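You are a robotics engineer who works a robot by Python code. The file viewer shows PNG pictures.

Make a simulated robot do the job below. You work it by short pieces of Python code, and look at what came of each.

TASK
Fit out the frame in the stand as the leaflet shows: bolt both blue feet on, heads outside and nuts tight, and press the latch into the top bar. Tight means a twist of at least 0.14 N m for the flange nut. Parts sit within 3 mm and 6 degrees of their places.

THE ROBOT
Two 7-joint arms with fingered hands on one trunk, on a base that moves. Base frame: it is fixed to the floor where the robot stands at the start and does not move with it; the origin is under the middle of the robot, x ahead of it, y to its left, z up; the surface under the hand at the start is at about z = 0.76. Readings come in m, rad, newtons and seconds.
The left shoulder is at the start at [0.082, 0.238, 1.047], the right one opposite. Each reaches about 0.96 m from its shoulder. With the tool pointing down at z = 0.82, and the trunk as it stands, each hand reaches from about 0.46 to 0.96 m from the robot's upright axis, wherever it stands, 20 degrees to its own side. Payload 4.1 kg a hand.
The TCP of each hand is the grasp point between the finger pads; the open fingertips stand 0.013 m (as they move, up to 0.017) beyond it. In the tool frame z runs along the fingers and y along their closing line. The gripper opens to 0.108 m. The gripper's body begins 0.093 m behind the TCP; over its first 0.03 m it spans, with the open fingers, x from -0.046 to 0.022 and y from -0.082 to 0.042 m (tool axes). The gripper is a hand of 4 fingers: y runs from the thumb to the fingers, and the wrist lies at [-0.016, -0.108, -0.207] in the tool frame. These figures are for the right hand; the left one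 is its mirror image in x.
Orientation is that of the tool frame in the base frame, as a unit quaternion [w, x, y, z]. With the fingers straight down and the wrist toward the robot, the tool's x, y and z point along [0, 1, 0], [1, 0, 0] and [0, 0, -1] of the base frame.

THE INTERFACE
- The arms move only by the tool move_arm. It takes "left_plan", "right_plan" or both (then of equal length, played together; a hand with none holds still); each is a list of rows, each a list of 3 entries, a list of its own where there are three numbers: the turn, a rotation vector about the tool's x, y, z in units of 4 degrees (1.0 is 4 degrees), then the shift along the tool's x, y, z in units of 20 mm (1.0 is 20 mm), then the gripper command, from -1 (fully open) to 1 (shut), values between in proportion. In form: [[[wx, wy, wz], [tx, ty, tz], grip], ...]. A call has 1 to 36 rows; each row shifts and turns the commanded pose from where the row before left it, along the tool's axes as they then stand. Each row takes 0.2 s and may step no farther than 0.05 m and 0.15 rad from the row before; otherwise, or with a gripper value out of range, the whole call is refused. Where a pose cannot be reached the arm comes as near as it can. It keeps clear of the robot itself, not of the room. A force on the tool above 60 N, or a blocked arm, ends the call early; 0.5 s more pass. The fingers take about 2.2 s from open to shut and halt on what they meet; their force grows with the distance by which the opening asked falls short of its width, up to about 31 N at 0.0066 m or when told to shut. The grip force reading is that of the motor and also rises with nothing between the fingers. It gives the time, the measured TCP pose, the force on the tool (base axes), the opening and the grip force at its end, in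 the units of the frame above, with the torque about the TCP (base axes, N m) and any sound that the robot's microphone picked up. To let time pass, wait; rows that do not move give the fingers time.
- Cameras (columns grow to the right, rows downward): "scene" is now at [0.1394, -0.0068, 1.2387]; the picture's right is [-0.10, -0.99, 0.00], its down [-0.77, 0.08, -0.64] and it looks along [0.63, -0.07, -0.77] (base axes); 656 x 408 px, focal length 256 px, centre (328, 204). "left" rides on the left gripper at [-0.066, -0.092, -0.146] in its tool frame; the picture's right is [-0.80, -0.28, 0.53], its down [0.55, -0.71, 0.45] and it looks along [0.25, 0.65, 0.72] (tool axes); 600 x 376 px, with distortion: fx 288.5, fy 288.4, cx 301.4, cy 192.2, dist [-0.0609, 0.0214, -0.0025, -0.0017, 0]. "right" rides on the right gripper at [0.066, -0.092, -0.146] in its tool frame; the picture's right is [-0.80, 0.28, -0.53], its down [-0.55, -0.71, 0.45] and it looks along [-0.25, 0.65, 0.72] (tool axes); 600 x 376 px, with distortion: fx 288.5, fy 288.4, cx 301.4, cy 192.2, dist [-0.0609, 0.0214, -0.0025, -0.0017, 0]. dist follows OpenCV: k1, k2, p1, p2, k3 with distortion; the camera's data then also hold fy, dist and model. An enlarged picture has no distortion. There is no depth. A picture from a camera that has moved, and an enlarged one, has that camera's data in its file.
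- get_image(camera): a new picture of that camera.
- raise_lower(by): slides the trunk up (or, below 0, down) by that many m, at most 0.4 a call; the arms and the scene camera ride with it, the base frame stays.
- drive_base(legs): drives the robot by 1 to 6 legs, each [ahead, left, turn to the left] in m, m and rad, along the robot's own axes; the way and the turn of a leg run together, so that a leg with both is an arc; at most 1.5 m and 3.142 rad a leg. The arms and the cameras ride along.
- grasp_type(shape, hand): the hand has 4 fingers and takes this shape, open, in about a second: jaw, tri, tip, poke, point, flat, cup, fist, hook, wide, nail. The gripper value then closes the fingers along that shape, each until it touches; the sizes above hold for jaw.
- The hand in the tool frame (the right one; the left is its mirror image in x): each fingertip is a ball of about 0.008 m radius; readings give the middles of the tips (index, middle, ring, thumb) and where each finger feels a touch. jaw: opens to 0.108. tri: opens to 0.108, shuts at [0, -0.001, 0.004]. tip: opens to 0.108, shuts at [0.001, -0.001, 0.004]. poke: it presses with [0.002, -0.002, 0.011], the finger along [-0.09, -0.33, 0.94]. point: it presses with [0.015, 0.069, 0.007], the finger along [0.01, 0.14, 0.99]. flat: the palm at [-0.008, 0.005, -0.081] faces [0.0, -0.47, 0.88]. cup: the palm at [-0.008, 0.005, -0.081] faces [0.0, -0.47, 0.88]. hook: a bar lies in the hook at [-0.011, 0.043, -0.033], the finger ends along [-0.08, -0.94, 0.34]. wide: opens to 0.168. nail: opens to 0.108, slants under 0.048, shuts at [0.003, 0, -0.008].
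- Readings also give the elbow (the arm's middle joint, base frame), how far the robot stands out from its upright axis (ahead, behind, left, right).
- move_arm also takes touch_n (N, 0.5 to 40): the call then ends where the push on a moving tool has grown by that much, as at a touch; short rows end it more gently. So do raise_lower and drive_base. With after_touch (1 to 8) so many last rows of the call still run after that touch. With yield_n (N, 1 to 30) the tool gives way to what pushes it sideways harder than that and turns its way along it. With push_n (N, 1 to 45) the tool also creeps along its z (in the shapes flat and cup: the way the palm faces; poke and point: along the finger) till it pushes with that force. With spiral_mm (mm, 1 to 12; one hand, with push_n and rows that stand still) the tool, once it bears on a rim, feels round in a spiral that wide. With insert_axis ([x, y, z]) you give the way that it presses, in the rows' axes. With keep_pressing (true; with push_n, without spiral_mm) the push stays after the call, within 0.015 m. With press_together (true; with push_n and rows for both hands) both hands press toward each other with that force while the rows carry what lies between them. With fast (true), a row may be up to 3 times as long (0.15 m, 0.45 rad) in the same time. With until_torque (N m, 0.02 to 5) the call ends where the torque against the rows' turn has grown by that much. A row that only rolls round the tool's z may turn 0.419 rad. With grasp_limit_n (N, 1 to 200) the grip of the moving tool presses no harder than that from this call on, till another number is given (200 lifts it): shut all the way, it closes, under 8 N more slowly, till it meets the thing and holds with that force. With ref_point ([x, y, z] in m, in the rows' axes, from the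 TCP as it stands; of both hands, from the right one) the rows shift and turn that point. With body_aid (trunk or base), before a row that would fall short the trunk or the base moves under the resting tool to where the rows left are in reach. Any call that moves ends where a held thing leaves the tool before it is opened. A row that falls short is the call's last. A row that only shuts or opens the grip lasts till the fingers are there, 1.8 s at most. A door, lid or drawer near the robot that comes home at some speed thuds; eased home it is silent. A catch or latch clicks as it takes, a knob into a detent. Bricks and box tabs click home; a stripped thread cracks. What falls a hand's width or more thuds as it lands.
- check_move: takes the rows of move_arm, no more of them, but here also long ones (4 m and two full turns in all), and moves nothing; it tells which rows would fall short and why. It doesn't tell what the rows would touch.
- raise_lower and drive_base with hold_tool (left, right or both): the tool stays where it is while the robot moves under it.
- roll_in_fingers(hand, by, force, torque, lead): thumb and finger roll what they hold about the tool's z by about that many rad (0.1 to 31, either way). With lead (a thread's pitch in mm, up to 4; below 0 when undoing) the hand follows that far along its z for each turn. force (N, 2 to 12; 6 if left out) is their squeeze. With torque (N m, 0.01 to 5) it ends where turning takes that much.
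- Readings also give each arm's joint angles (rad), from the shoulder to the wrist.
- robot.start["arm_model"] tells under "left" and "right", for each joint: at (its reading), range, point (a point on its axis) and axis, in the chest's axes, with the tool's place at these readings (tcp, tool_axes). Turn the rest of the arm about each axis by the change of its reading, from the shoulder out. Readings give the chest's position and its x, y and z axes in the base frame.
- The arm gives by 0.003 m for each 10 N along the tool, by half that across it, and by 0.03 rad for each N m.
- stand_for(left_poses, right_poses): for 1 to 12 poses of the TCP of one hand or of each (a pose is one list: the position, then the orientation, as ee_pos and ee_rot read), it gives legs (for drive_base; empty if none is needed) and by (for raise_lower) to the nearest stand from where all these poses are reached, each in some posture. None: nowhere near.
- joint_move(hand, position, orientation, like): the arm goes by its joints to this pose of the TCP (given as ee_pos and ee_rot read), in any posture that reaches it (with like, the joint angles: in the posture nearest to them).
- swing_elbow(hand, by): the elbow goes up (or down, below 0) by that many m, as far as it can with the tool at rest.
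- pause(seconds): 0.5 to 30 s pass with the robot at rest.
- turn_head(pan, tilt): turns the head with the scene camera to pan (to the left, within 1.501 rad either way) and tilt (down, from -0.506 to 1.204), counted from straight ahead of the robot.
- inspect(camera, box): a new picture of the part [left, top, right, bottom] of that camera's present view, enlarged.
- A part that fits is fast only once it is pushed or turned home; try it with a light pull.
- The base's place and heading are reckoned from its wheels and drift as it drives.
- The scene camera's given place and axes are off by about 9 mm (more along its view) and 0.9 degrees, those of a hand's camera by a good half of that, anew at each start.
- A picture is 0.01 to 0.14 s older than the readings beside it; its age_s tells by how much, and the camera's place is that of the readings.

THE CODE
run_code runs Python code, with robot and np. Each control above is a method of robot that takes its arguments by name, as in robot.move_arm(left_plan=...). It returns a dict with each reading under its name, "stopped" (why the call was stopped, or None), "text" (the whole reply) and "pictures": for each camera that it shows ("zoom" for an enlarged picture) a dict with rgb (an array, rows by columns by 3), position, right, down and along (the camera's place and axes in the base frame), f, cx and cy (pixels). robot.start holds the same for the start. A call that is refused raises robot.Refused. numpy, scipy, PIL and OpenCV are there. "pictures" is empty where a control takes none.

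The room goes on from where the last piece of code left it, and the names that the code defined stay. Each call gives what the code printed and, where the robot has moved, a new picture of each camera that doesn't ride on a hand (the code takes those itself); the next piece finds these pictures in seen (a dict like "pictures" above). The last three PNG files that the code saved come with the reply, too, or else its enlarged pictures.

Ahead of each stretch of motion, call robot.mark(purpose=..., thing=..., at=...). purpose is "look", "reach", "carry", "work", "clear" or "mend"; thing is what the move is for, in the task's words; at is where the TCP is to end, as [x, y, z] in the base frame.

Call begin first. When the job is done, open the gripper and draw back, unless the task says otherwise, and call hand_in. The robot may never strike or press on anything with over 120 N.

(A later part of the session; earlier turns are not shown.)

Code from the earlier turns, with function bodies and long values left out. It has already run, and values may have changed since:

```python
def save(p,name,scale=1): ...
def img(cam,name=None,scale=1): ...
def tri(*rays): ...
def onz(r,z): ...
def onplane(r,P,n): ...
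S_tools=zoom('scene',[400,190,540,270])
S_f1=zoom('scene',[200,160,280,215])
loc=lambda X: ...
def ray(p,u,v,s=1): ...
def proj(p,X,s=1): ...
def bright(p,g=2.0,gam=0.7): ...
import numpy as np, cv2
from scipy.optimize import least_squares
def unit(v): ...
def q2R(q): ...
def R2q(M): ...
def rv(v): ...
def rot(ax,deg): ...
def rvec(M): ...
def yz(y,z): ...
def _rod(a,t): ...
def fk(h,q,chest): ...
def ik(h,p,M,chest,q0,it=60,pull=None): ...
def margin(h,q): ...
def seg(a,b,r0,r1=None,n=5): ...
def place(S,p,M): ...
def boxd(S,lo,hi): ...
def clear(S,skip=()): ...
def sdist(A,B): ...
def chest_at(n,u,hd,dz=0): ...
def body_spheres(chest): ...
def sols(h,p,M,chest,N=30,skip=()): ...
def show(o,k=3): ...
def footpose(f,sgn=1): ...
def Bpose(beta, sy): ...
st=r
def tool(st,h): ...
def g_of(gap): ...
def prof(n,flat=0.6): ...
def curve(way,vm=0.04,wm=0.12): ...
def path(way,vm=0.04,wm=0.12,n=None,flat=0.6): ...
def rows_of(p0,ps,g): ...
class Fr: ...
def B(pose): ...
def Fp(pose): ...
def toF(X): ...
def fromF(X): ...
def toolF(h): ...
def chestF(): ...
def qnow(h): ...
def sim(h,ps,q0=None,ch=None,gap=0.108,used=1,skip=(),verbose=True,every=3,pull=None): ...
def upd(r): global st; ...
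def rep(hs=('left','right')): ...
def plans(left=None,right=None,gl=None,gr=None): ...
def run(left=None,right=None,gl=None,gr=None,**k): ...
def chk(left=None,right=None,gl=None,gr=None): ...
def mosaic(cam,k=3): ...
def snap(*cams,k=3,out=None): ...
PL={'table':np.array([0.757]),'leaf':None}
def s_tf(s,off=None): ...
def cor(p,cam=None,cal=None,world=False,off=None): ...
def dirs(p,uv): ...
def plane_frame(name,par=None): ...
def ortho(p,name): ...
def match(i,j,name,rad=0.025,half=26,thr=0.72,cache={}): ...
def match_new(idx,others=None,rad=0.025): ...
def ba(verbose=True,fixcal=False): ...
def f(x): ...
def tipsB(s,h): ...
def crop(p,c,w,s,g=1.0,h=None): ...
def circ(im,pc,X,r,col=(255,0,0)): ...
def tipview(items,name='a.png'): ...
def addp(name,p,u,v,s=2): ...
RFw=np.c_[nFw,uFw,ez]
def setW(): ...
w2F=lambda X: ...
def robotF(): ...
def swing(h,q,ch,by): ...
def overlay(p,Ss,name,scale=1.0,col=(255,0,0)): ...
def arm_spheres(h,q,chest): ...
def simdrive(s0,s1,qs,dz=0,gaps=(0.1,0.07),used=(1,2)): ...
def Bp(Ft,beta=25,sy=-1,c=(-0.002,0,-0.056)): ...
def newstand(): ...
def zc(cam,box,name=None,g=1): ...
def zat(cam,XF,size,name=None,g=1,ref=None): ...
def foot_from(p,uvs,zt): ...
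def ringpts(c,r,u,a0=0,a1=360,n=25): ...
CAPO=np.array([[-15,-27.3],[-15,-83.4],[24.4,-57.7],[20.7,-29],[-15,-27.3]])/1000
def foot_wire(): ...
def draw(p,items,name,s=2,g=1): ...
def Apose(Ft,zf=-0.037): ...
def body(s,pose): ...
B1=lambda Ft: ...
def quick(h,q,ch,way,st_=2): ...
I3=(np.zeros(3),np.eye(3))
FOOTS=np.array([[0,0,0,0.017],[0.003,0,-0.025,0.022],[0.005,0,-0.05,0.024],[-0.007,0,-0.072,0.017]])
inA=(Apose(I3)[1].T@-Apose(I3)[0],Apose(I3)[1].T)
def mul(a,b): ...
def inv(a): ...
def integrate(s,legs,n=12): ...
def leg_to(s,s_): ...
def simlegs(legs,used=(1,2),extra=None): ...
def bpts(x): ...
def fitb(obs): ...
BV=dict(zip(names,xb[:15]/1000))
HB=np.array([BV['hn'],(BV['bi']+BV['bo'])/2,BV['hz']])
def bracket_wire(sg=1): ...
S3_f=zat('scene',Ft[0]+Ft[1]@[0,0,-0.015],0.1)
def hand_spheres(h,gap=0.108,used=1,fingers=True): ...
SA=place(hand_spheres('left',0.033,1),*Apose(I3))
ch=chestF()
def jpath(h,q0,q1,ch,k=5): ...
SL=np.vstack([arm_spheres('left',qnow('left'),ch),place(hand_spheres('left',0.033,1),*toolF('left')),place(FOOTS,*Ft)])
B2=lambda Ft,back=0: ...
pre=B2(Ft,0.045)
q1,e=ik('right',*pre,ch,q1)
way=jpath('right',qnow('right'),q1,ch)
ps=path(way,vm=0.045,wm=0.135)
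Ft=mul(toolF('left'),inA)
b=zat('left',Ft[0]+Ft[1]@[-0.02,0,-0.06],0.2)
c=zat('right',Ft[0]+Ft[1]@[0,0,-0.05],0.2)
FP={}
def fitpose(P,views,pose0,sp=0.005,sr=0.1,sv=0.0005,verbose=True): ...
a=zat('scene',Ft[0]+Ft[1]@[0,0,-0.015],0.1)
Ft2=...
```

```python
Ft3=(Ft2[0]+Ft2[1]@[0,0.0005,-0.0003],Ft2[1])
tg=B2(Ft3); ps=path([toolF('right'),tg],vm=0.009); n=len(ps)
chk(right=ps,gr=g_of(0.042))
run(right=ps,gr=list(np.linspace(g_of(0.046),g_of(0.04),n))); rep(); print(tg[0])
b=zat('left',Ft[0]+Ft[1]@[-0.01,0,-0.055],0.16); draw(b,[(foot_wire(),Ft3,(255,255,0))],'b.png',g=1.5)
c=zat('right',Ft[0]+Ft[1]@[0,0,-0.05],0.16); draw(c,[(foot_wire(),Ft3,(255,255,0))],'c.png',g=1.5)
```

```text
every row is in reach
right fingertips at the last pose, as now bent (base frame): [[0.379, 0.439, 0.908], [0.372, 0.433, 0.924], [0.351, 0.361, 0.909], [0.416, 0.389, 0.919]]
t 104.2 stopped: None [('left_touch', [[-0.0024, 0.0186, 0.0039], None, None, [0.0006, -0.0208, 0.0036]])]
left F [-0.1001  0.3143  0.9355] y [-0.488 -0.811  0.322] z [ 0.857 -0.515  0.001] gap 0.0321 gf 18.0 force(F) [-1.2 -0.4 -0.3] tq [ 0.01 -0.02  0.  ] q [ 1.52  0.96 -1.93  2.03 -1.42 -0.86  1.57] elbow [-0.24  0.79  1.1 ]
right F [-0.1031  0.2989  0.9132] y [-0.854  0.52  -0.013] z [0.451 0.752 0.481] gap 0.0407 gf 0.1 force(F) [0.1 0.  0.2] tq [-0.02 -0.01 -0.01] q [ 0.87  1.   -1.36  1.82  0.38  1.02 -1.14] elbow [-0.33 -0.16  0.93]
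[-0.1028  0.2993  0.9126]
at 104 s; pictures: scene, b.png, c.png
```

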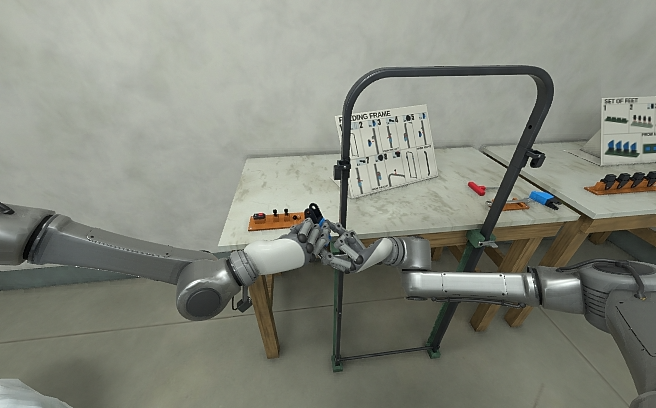

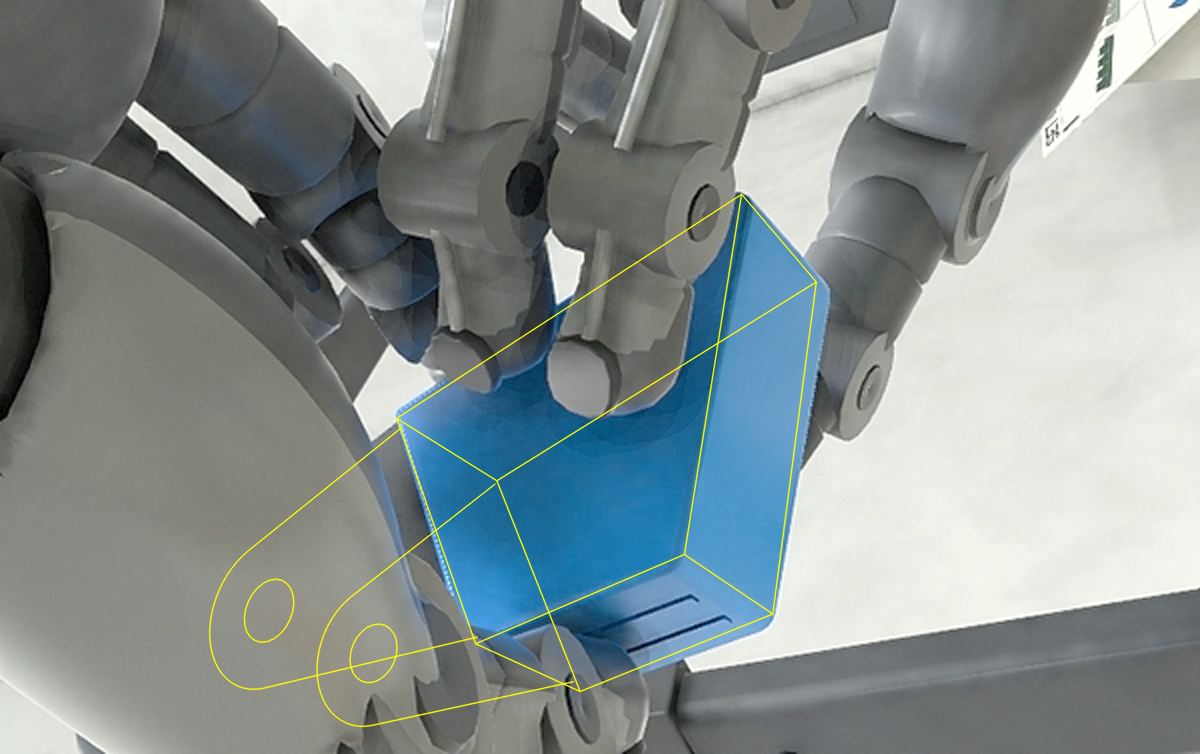

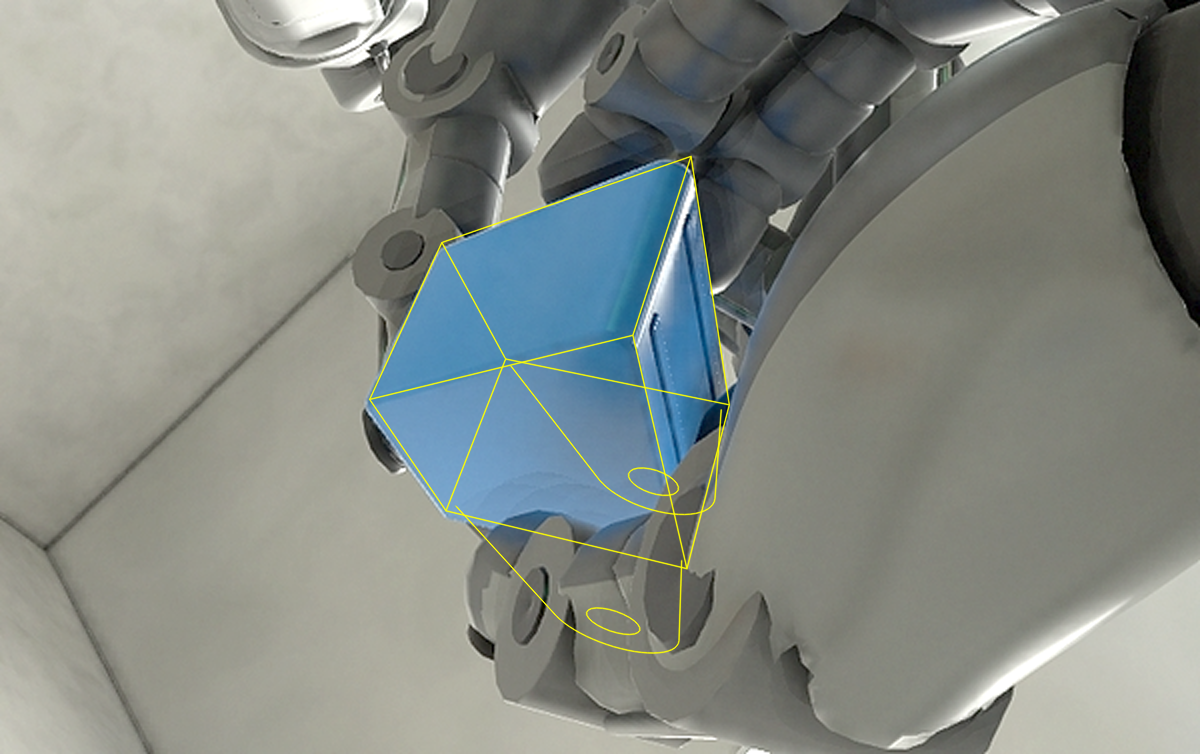

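```python
Z=lambda g,n=1:[[[0,0,0],[0,0,0],float(g)]]*n
upd(robot.move_arm(right_plan=Z(1),grasp_limit_n=28)); rep(); print(st['right_fingertips'])
b=zat('left',Ft[0]+Ft[1]@[-0.01,0,-0.055],0.16); draw(b,[(foot_wire(),Ft3,(255,255,0))],'b.png',g=1.5)
```

```text
t 105.9 stopped: None [('left_touch', [[-0.0023, 0.0187, 0.0037], None, None, [0.0007, -0.0207, 0.0028]]), ('right_touch', [[0.0089, 0.015, 0.0044], [-0.0099, 0.0148, 0.0041], None, [-0.0007, -0.0118, 0.0027]])]
left F [-0.0997  0.3141  0.9355] y [-0.488 -0.811  0.322] z [ 0.857 -0.515  0.001] gap 0.0323 gf 18.0 force(F) [ 1.7 -0.7  0.3] tq [ 0.01 -0.03 -0.03] q [ 1.52  0.96 -1.93  2.03 -1.42 -0.86  1.58] elbow [-0.24  0.79  1.1 ]
right F [-0.1033  0.299   0.913 ] y [-0.854  0.52  -0.013] z [0.451 0.752 0.481] gap 0.022 gf 27.9 force(F) [-1.9  1.  -0.5] tq [-0.05 -0.02  0.06] q [ 0.87  1.   -1.37  1.82  0.38  1.02 -1.14] elbow [-0.33 -0.16  0.93]
[[0.0084, 0.0202, 0.0043], [-0.009, 0.0191, 0.0042], [-0.0269, -0.0081, -0.0664], [-0.0003, -0.0175, 0.0037]]
at 106 s; pictures: scene, b.png
```

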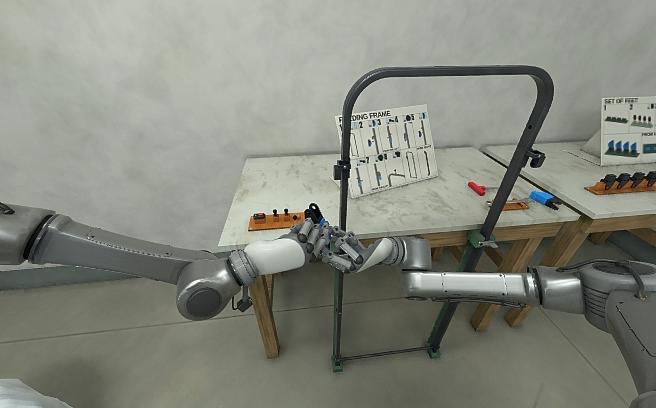

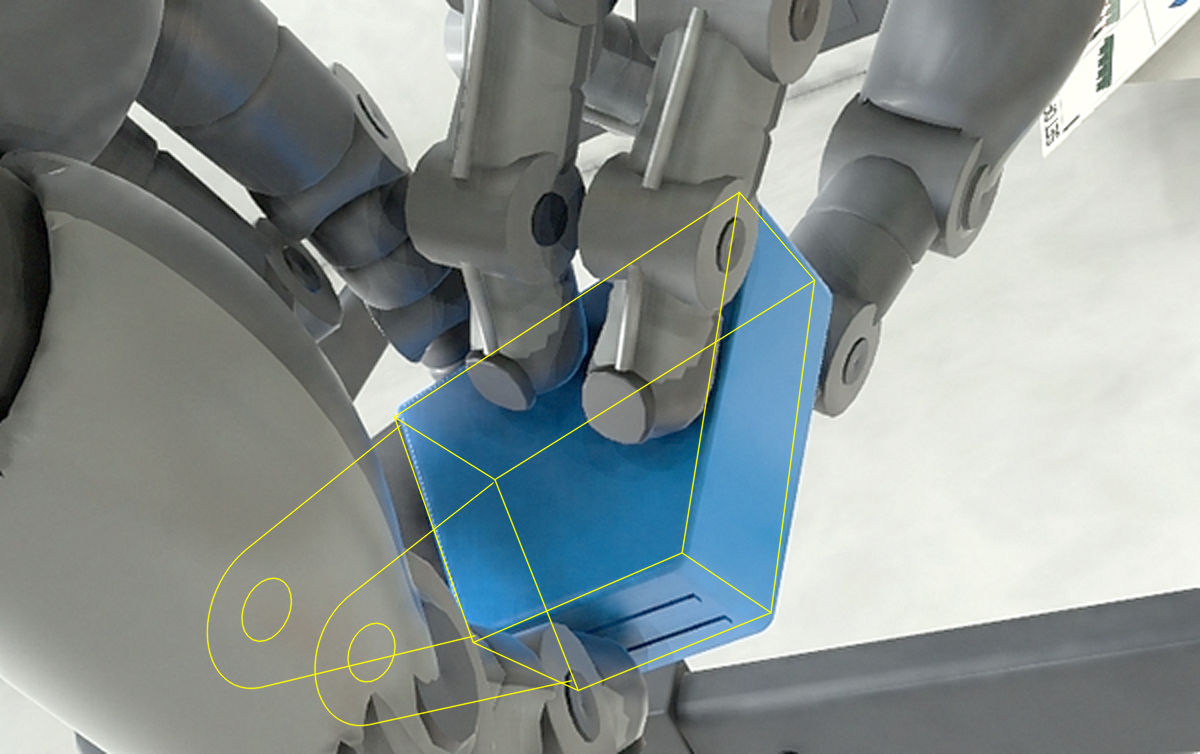

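```python
robot.mark(purpose='clear',thing='blue foot',at=B(mul(toolF('left'),([0,0,-0.05],np.eye(3))))[0].tolist())
p0=toolF('left'); ps=path([p0,mul(p0,([0,0,-0.05],np.eye(3)))],vm=0.016)
run(left=[p0]+ps,gl=g_of(0.05)); rep(); print(st['right_fingertips'])
b=zat('left',Ft3[0]+Ft3[1]@[0,0,-0.04],0.2); draw(b,[(foot_wire(),Ft3,(255,255,0))],'b.png',g=1.5)
c=zat('right',Ft3[0]+Ft3[1]@[0,0,-0.05],0.16); draw(c,[(foot_wire(),Ft3,(255,255,0))],'c.png',g=1.5)
a=zat('scene',Ft3[0]+Ft3[1]@[0,0,-0.03],0.16); draw(a,[(foot_wire(),Ft3,(255,255,0))],'a.png',g=2)
```

```text
t 108.5 stopped: None [('right_touch', [[0.0092, 0.0143, 0.0051], [-0.0106, 0.0152, 0.0039], None, [-0.0001, -0.0121, 0.0016]])]
left F [-0.1439  0.3402  0.9351] y [-0.488 -0.811  0.322] z [ 0.857 -0.515  0.001] gap 0.051 gf 0.0 force(F) [ 0.1  0.7 -0.2] tq [0.   0.02 0.01] q [ 1.5   1.04 -1.97  2.18 -1.42 -0.89  1.48] elbow [-0.26  0.82  1.1 ]
right F [-0.103   0.2988  0.913 ] y [-0.854  0.52  -0.013] z [0.451 0.752 0.481] gap 0.0216 gf 28.4 force(F) [-0.6 -1.  -0.3] tq [-0.    0.01  0.02] q [ 0.88  1.   -1.36  1.82  0.38  1.02 -1.14] elbow [-0.33 -0.16  0.93]
[[0.0084, 0.0202, 0.0043], [-0.009, 0.0191, 0.0042], [-0.0273, -0.0045, -0.0703], [0.0007, -0.0173, 0.0018]]
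at 109 s; pictures: scene, b.png, c.png, a.png
```

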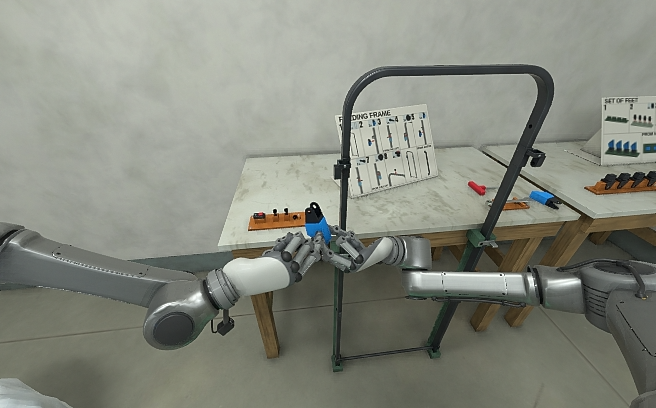

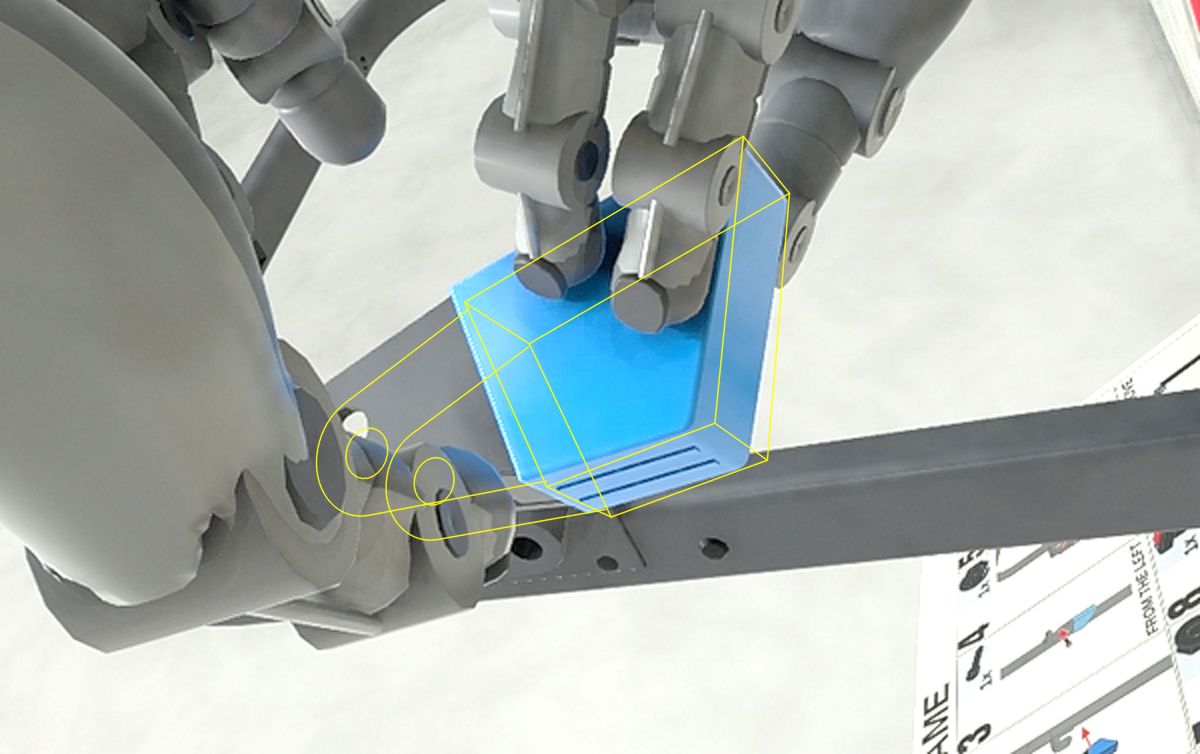

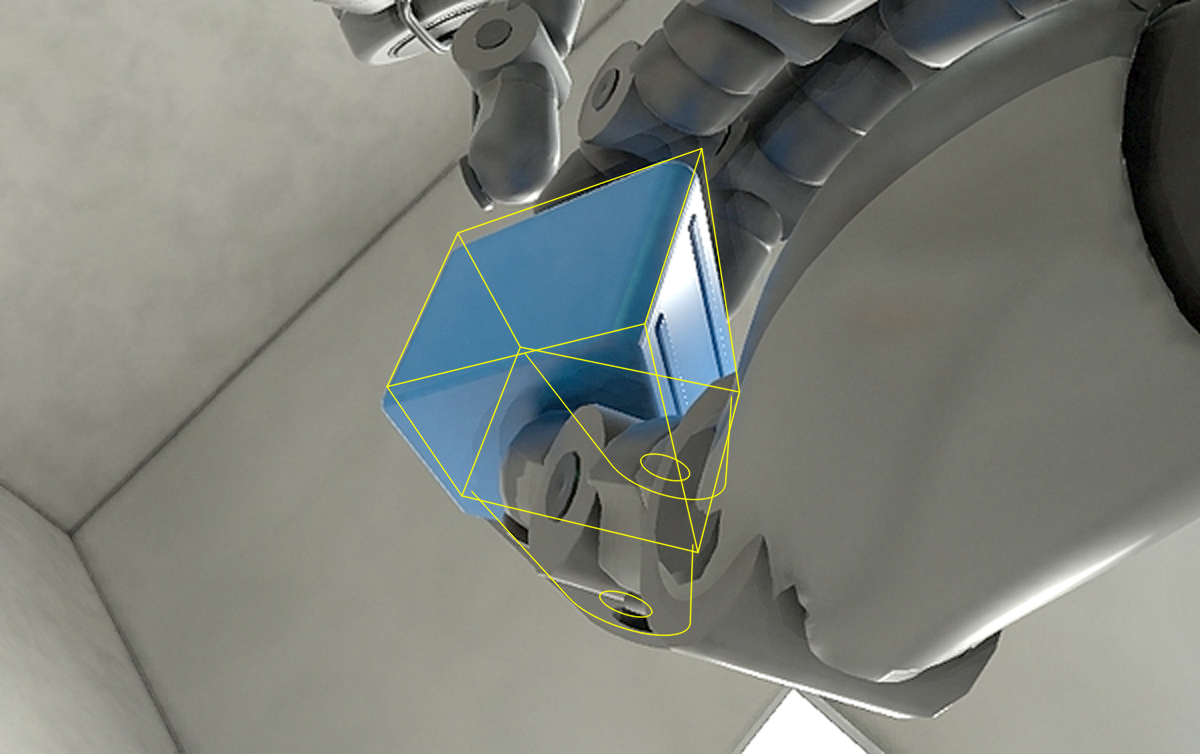

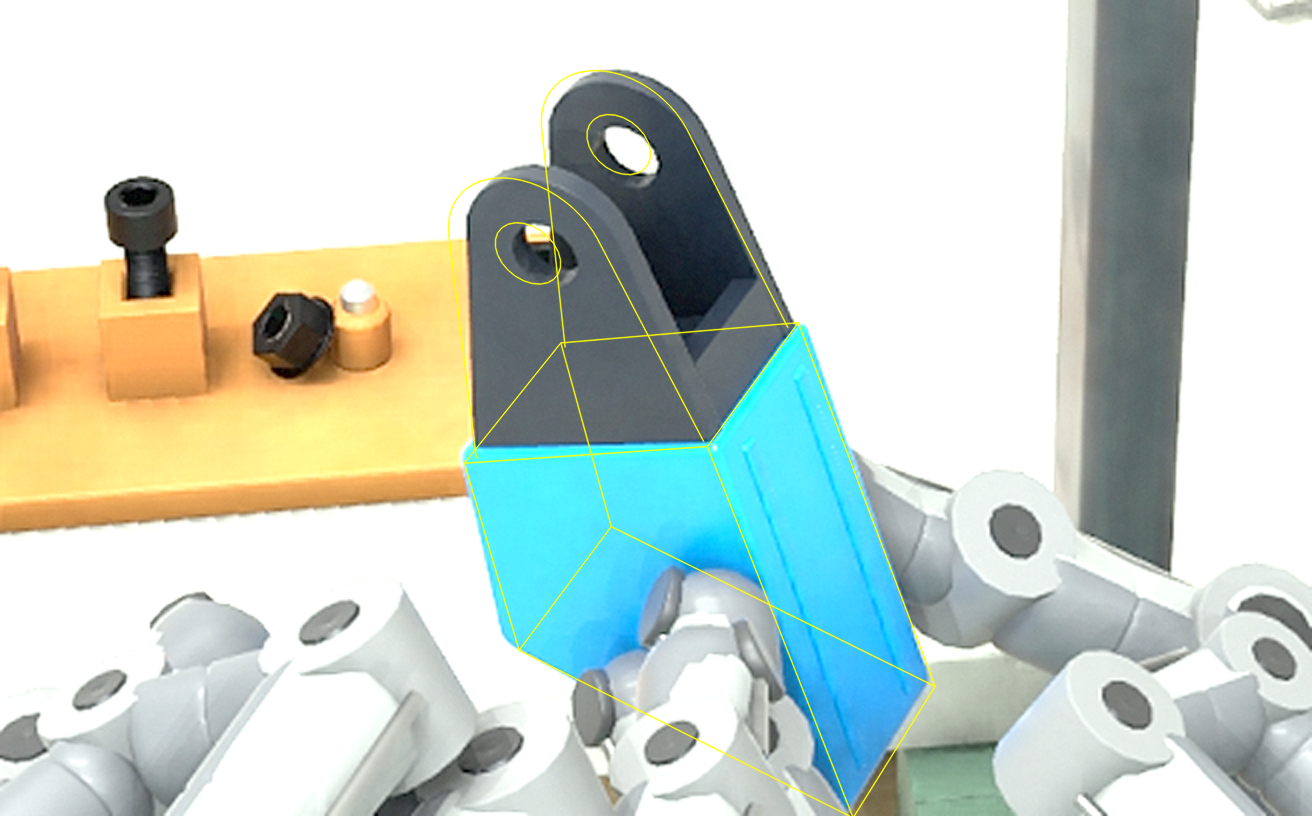

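```python
lib4=r'''
from scipy.ndimage import map_coordinates, gaussian_filter
def arc2(c,r,a0,a1,n): t=np.radians(np.linspace(a0,a1,n)); return np.c_[c[0]+r*np.cos(t),c[1]+r*np.sin(t)]
def samp(poly,m,closed=False):
    # fixed number of samples per segment -> points, tangents
    P=np.array(poly,float); Q=np.roll(P,-1,0) if closed else P[1:]; P=P if closed else P[:-1]
    ms=m if np.ndim(m) else [m]*len(P); X=[];T=[]
    for a,b,k in zip(P,Q,ms):
        t=((np.arange(k)+0.5)/k)[:,None]; X.append(a+(b-a)*(t if k<4 else 0.08+0.84*t)); T.append(np.repeat([unit(b-a)],k,0))
    return np.vstack(X),np.vstack(T)
def lift(p2,u): p2=np.array(p2); return np.c_[p2[:,0],np.full(len(p2),u),p2[:,1]]
def cring(c,r,u,n=20,a0=0,a1=360):
    t=np.radians(a0+(a1-a0)*(np.arange(n)+0.5)/n); return np.c_[c[0]+r*np.cos(t),np.full(n,u),c[1]+r*np.sin(t)],np.c_[-np.sin(t),0*t,np.cos(t)]
def inprism(X,poly,u0,u1,hole=None,e=0.00015):
    poly=np.array(poly); m=(X[:,1]>min(u0,u1)+e)&(X[:,1]<max(u0,u1)-e); i=np.nonzero(m)[0]; Y=X[i][:,[0,2]]; ok=np.ones(len(i),bool); c=poly.mean(0)
    for a,b in zip(poly,np.roll(poly,-1,0)):
        if np.linalg.norm(b-a)<1e-7: continue
        nn=unit([b[1]-a[1],a[0]-b[0]]); nn=nn if (a-c)@nn>0 else -nn; ok&=((Y-a)@nn<-e)
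    if hole is not None: ok&=np.linalg.norm(Y-hole[0],axis=1)>hole[1]+e
    m[i]=ok; return m
def sil(cam,c,r,u0,u1,n=6):
    d=np.array([cam[0]-c[0],cam[2]-c[1]]); L=np.linalg.norm(d); a=np.arctan2(d[1],d[0]); b=np.arccos(min(1,r/L)); out=[]
    for s in (1,-1):
        q=np.array(c)+r*np.array([np.cos(a+s*b),np.sin(a+s*b)]); out.append(samp([[q[0],u0,q[1]],[q[0],u1,q[1]]],n))
    return out
class Foot:
    par=dict(rh=4.3,uo=12,ui=9,rt=10.5,ln=-14,sn=19.5,uc=13,c0n=-15,c0z=-27.3,c1z=-83.4,c2n=24.4,c2z=-57.7,c3n=20.7,c3z=-29)
    def geo(s,v):
        v={k:x/1000 for k,x in v.items()}
        def tang(P,sg): L=np.linalg.norm(P); return np.degrees(np.arctan2(P[1],P[0])+sg*np.arccos(v['rt']/L))
        Ps=np.array([v['sn'],v['c3z']]); Pl=np.array([v['ln'],v['c0z']]); a0=tang(Ps,1); a1=tang(Pl,-1)%360
        cap=np.array([[v['c0n'],v['c0z']],[v['c0n'],v['c1z']],[v['c2n'],v['c2z']],[v['c3n'],v['c3z']]])
        return v,Ps,Pl,a0,a1,cap
    def edges(s,cam,v=None):
        v,Ps,Pl,a0,a1,cap=s.geo(v or s.par); E=[]; A=arc2((0,0),v['rt'],a0,a1,2)
        for u in (v['uo'],v['ui'],-v['ui'],-v['uo']):
            k=1 if abs(u)>0.0105 else 0.55
            E+=[cring((0,0),v['rh'],u,20),cring((0,0),v['rt'],u,16,a0,a1),samp(lift([A[0],A[0]+(Ps-A[0])*k],u),8),samp(lift([A[1],A[1]+(Pl-A[1])*k],u),8)]
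        for u in (v['uc'],-v['uc']): E.append(samp(lift(cap,u),[10,8,6,6],True))
        for c in cap: E.append(samp([[c[0],-v['uc'],c[1]],[c[0],v['uc'],c[1]]],4))
        w=np.concatenate([np.ones(len(e[0]))*(1 if i<16 else 0.35) for i,e in enumerate(E)])
        return np.vstack([e[0] for e in E]),np.vstack([e[1] for e in E]),w
    def inside(s,X):
        v,Ps,Pl,a0,a1,cap=s.geo(s.par); ch=np.vstack([[Ps],arc2((0,0),v['rt'],a0,a1,14),[Pl]])
        m=inprism(X,cap,-v['uc'],v['uc'])
        for sg in (1,-1): m|=inprism(X,ch,sg*v['ui'],sg*v['uo'],((0,0),v['rh']))
        return m|(inprism(X,ch,-v['uo'],v['uo'])&(X[:,2]<-0.02))
class Brk:
    par={}
    def __init__(s,sg): s.sg=sg
    def edges(s,cam,v=None):
        v=BV; E=[]; c=(v['hn'],v['hz']); r_=(v['nb']-v['nf'])/2; w=v['w']; d=v['d']
        for z in (0,-v['h']): E.append(samp([[0,0,z],[0,w,z],[d,w,z],[d,0,z]],7,True))
        for a,b in ((0,0),(0,w),(d,w)): E.append(samp([[a,b,0],[a,b,-v['h']]],4))
        for u in (v['bi'],v['bo']):
            E+=[cring(c,0.0043,u,16),cring(c,r_-0.0001,u,12,180,360),samp(lift([[v['nf'],v['hz']],[v['nf'],v['zt']],[v['nb'],v['zt']],[v['nb'],v['hz']]],u),6)]
        for n_ in (v['nf'],v['nb']): E.append(samp([[n_,v['w'],v['zt']],[n_,v['bo'],v['zt']]],4))
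        E.append(samp([[v['pn'],v['pi'],v['pzt']],[v['pn'],v['pi'],v['pzb']],[v['pn'],v['po'],v['pzb']],[v['pn'],v['po'],v['pzt']]],[8,4,8,4],True))
        X=np.vstack([e[0] for e in E]); T=np.vstack([e[1] for e in E]); k=np.ones(len(X)); k[-24:]=0.4
        return (X-HB)*[1,s.sg,1],T*[1,s.sg,1],k
    def inside(s,X):
        v=BV; X=X*[1,s.sg,1]+HB; c=(v['hn'],v['hz']); rect=lambda a,b,c_,d:[[a,c_],[b,c_],[b,d],[a,d]]
        m=inprism(X,rect(0,v['d'],-v['h'],0),0,v['w'])&~inprism(X,rect(0.0023,0.0215,-0.02,0.01),0.0023,v['w']-0.0023)
        m|=inprism(X,np.vstack([[[v['nf'],v['zt']]],arc2(c,(v['nb']-v['nf'])/2-0.0001,180,360,12),[[v['nb'],v['zt']]]]),v['bi'],v['bo'],(c,0.0043))
        m|=inprism(X,rect(v['pn'],0.05,v['pzb'],v['pzt']),v['pi'],v['po'])
        return m|inprism(X,rect(0.028,0.057,-0.3,0.15),-0.001,0.0135)
class Bolt:  # axis = local y; origin under the head; head toward +y
    par=dict(rs=4.0,rhd=6.5,hh=8.0,L=35.0)
    def edges(s,cam,v=None):
        v={k:x/1000 for k,x in (v or s.par).items()}
        E=[cring((0,0),v['rhd']-0.0002,v['hh'],24),cring((0,0),v['rhd']-0.0001,0,24),cring((0,0),v['rs']-0.0003,-v['L'],20)]+sil(cam,(0,0),v['rhd'],0,v['hh'],6)+sil(cam,(0,0),v['rs'],-v['L'],0,20)
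        X=np.vstack([e[0] for e in E]); return X,np.vstack([e[1] for e in E]),np.ones(len(X))
    def inside(s,X):
        v={k:x/1000 for k,x in s.par.items()}; r=np.hypot(X[:,0],X[:,2]); e=0.00035
        return ((r<v['rhd']-e)&(X[:,1]>0.0001)&(X[:,1]<v['hh']-0.0001))|((r<v['rs']-e)&(X[:,1]<0.0002)&(X[:,1]>-v['L']+0.0001))
class Nut:   # axis = local y; origin on the flange's face; hex toward +y; flats face +-z
    par=dict(af=13.0,h=9.0,rf=8.6,tf=1.3,rb=3.5)
    def hexa(s,v): return arc2((0,0),v['af']/np.sqrt(3),0,300,6)
    def edges(s,cam,v=None):
        v={k:x/1000 for k,x in (v or s.par).items()}; H=s.hexa(v)
        E=[samp(lift(H,v['h']),6,True),cring((0,0),v['rf'],0,30),cring((0,0),v['rf'],v['tf'],30),cring((0,0),v['rb'],v['h'],14)]+[samp([[c[0],v['tf'],c[1]],[c[0],v['h'],c[1]]],5) for c in H]
        X=np.vstack([e[0] for e in E]); return X,np.vstack([e[1] for e in E]),np.ones(len(X))
    def inside(s,X):
        v={k:x/1000 for k,x in s.par.items()}
        return inprism(X,s.hexa(v),0,v['h'])|inprism(X,arc2((0,0),v['rf'],0,345,24),0,v['tf'])
class Obj:
    def __init__(s,model,pose,sp=0.003,sr=0.05,fit=True,col=(255,255,0)): s.m=model; s.pose=(np.array(pose[0],float),np.array(pose[1])); s.sp=sp; s.sr=sr; s.fit=fit; s.col=col
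def camF(p):
    pc=cor(p,world=True); q=dict(pc); q['position']=w2F(pc['position'])
    for k in ('right','down','along'): q[k]=pc[k]@RFw
    return q
def occl(p):
    s=p.get('st'); out=[]
    if not s: return np.zeros((0,4))
    Rz,t=s_tf(p['stand'])
    for h in ('left','right'):
        x,M=tool(s,h); S=hand_spheres(h,s[h+'_finger_gap']-0.001,{'tip':1,'nail':1,'tri':2}.get(s[h+'_shape'],3))
        if p['cam']==h: S=np.delete(S,[7,8,9],0)
        S=place(S,w2F(Rz@x+t),RFw.T@Rz@M); out.append(S)
    return np.vstack(out)
def visible(X,C,objs,S,grow=0.001):
    d=C-X; L=np.linalg.norm(d,axis=1,keepdims=True); d=d/L; ts=np.r_[np.arange(0.0004,0.012,0.0004),np.arange(0.012,0.09,0.001)]
    Y=(X[:,None]+d[:,None]*ts[None,:,None]).reshape(-1,3); m=np.zeros(len(Y),bool)
    for o in objs: m|=o.m.inside((Y-o.pose[0])@o.pose[1])
    vis=~m.reshape(len(X),-1).any(1)
    if len(S):
        w=S[None,:,:3]-X[:,None]; t=np.clip((w*d[:,None]).sum(2),0.004,L-0.02); vis&=(np.linalg.norm(w-t[...,None]*d[:,None],axis=2)>S[None,:,3]+grow).all(1)
    return vis
def prep(p):
    if 'lg' not in p: p['lg']=[gaussian_filter(np.log(p['rgb'][...,c].astype(np.float32)+12),0.7) for c in range(3)]
    return p['lg']
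def find(p,uv,tn,Rpx,thr=0.012):
    lg=prep(p); nn=np.c_[-tn[:,1],tn[:,0]]; s=np.arange(-np.ceil(Rpx)-1,np.ceil(Rpx)+1.01,0.5); G=0
    for c in lg:
        pr=0
        for a in (-1.5,0,1.5):
            q=uv[:,None]+nn[:,None]*s[None,:,None]+a*tn[:,None]-0.5; pr=pr+map_coordinates(c,[q[...,1],q[...,0]],order=1,mode='nearest')/3
        G=G+(pr[:,2:]-pr[:,:-2])**2/3
    G=np.sqrt(G); s=s[1:-1]; pk=np.zeros_like(G); mid=G[:,1:-1]; pk[:,1:-1]=np.where((mid>=G[:,:-2])&(mid>G[:,2:])&(mid>thr),mid,0)
    sc=pk**0.75*np.exp(-0.5*(s/(0.75*Rpx))**2); k=np.clip(sc.argmax(1),1,len(s)-2); i=np.arange(len(uv)); ok=sc.max(1)>0
    a,b,c=G[i,k-1],G[i,k],G[i,k+1]; off=s[k]+0.25*(a-c)/np.minimum(a-2*b+c,-1e-9)
    return uv+nn*np.where(ok,off,0)[:,None],nn,ok,np.minimum(1,b/0.06)
def efit(scenes,radii=(0.0015,0.001,0.0006,0.0004),sv=0.0005,pars=(),verbose=True,grow=0.001,svr=None):
    # scenes: list of (views, objs); pars: list of (model class, names)
    if not isinstance(scenes,list): scenes=[scenes]
    O=[o for vs,os_ in scenes for o in os_ if o.fit]; O=list(dict.fromkeys(O)); V=[(p,os_) for vs,os_ in scenes for p in vs]; P0=[o.pose for o in O]
    pk=[(c,k) for c,ks in pars for k in ks]; p0=np.array([c.par[k] for c,k in pk],float); no=6*len(O); nv=3*len(V)
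    x=np.zeros(no+nv+len(pk)); Cs=[camF(p) for p,_ in V]; Ss=[occl(p) for p,_ in V]
    def apply(x):
        for i,o in enumerate(O): o.pose=(P0[i][0]+x[6*i:6*i+3],rv(x[6*i+3:6*i+6])@P0[i][1])
        for (c,k),a,d in zip(pk,p0,x[no+nv:]): c.par[k]=a+d*1000
    for Rm in radii:
        apply(x); D=[]
        for j,(p,os_) in enumerate(V):
            pc=Cs[j]; dv=x[no+3*j:no+3*j+3]
            for o in os_:
                if not o.fit: continue
                cl=(pc['position']-dv-o.pose[0])@o.pose[1]; Xl,Tl,w=o.m.edges(cl); X=Xl@o.pose[1].T+o.pose[0]; T=Tl@o.pose[1].T
                uv=proj(pc,X+dv); tn=proj(pc,X+dv+T*1e-4)-uv; mpp=((X-pc['position'])@pc['along']).mean()/pc['f']; ln=np.linalg.norm(tn,axis=1); tn/=ln[:,None]+1e-12
                H,Wd=p['rgb'].shape[:2]; ok=visible(X,pc['position']-dv,os_,Ss[j],grow)&(uv[:,0]>6)&(uv[:,1]>6)&(uv[:,0]<Wd-6)&(uv[:,1]<H-6)&(ln*mpp>2e-5)
                i=np.nonzero(ok)[0]
                if len(i)==0: continue
                q,nn,g,sw=find(p,uv[i],tn[i],max(1.5,Rm/mpp)); D.append((j,o,i[g],q[g],nn[g],(w[i]*sw)[g],mpp,Xl,cl))
        sig=max(0.00012,Rm/4)
        def res(x):
            apply(x); out=[]
            for j,o,i,q,nn,w,mpp,Xl,cl in D:
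                if pk: Xl=o.m.edges(cl)[0]
                e=((proj(Cs[j],Xl[i]@o.pose[1].T+o.pose[0]+x[no+3*j:no+3*j+3])-q)*nn).sum(1)*mpp/sig; out.append(np.sign(e)*np.sqrt(np.log1p(e*e))*np.sqrt(w)*0.5)
            for i,o in enumerate(O): out+=[x[6*i:6*i+3]/o.sp,x[6*i+3:6*i+6]/o.sr]
            out+=[x[no:no+nv]/sv,x[no+nv:]/0.002]
            return np.concatenate(out)
        s=least_squares(res,x,x_scale=0.001,max_nfev=15); x=s.x
    apply(x); cov=np.linalg.inv(s.jac.T@s.jac); sd=np.sqrt(np.diag(cov))
    for j,(p,_) in enumerate(V): p['dv']=x[no+3*j:no+3*j+3]
    if verbose:
        for i,o in enumerate(O): print(type(o.m).__name__,'pos',o.pose[0].round(5),'d',(x[6*i:6*i+3]*1000).round(2),'rot',np.degrees(x[6*i+3:6*i+6]).round(2),'+-',np.degrees(sd[6*i+3:6*i+6]).round(2),'n',[len(d[2]) for d in D if d[1] is o])
        print('views',(x[no:no+nv]*1000).round(2).reshape(-1,3).tolist(),{k:round(float(c.par[k]),2) for c,k in pk})
    efit.cov=cov; efit.O=O
def view(p,objs,name,g=2,s=2,r=1):
    im=cv2.resize(p['rgb'] if g==1 else bright(p,g),None,fx=s,fy=s,interpolation=cv2.INTER_CUBIC); pc=camF(p); dv=p.get('dv',np.zeros(3))
    for o in objs:
        Xl,Tl,w=o.m.edges((pc['position']-dv-o.pose[0])@o.pose[1]); X=Xl@o.pose[1].T+o.pose[0]; ok=visible(X,pc['position']-dv,objs,np.zeros((0,4)))
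        for uv in proj(pc,X[ok]+dv,s)-0.5: cv2.circle(im,(int(uv[0]*16),int(uv[1]*16)),int(r*20),o.col,-1,cv2.LINE_AA,4)
    if name: save(im,name)
    return im
def views(ps,objs,name='v.png',g=2,s=1.2):
    ims=[view(p,objs,None,g,s) for p in ps]; H=max(i.shape[0] for i in ims); Wd=max(i.shape[1] for i in ims)
    ims=[np.pad(i,((0,H-i.shape[0]),(0,Wd-i.shape[1]),(0,0))) for i in ims]
    if len(ims)%2: ims.append(np.zeros_like(ims[0]))
    save(np.vstack([np.hstack(ims[i:i+2]) for i in range(0,len(ims),2)]),name)
'''
open('lib4.py','w').write(lib4); exec(lib4)
Ft4=fitpose(FP,[(a,{'ho+':(545,253),'hi-':(625,157),'lf+':(712,446),'lf-':(803,324),'tip-':(930,690),'sf+':(461,455)}),(b,{'lf+':(450,288),'sf+':(521,480),'sfar+':(695,428),'sfar-':(752,462)}),(c,{'tip+':(692,158),'sfar-':(381,405),'sfar+':(454,247),'tip-':(637,340)})],Ft3)
oF=Obj(Foot(),Ft4); oF1=Obj(Foot(),foot_from(S_f1,[(487,492),(540,360),(765,172)],PL['table'][0]+0.026),sr=0.01,sp=0.0005)
oF2=Obj(Foot(),foot_from(S_tools,[(1165,565),(1042,467),(928,273)],PL['table'][0]+0.026),sr=0.01,sp=0.001)
oF3=Obj(Foot(),mul(Fp(tool(S3_f['st'],'left')),inA))
efit([([a,b,c],[oF]),([S_f1],[oF1]),([S_tools],[oF2]),([S3_f],[oF3])],pars=[(Foot,list(Foot.par))])
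view(a,[oF],'a.png'); view(S3_f,[oF3],'b.png',g=2.5); view(S_f1,[oF1],'c.png',g=1.5)
```

```text
shift mm [-2.29 -1.34  2.14] rot deg [ 1.74 -1.52 -0.31] views [-0.2 -0.  -0.2 -0.5  0.3  0.4  2.2 -0.3 -0.1] rms 1.53
Foot pos [-0.0938  0.3184  0.9714] d [-0.45 -0.67 -0.09] rot [1.23 0.43 0.92] +- [0.25 0.23 0.2 ] n [189, 35, 50]
Foot pos [0.1428 0.1398 0.7721] d [0.04 0.08 0.16] rot [ 0.08  0.06 -0.07] +- [0.22 0.24 0.36] n [192]
Foot pos [ 0.1061 -0.5387  0.7722] d [ 0.01 -0.03  0.28] rot [-0.05  0.12  0.51] +- [0.21 0.21 0.32] n [203]
Foot pos [-0.0932  0.3212  0.971 ] d [-0.24 -0.26  0.35] rot [-0.42  0.    0.69] +- [0.47 0.41 0.23] n [152]
views [[-0.07, 0.01, -0.32], [-0.21, -0.02, 0.19], [0.27, -0.01, 0.12], [0.04, 0.08, 0.16], [0.0, -0.01, 0.07], [-0.01, -0.01, 0.01]] {'rh': 4.18, 'uo': 12.35, 'ui': 9.13, 'rt': 10.53, 'ln': -14.11, 'sn': 19.7, 'uc': 12.97, 'c0n': -15.82, 'c0z': -25.88, 'c1z': -82.68, 'c2n': 25.24, 'c2z': -57.93, 'c3n': 21.29, 'c3z': -28.35}
at 109 s; pictures: a.png, b.png, c.png
```

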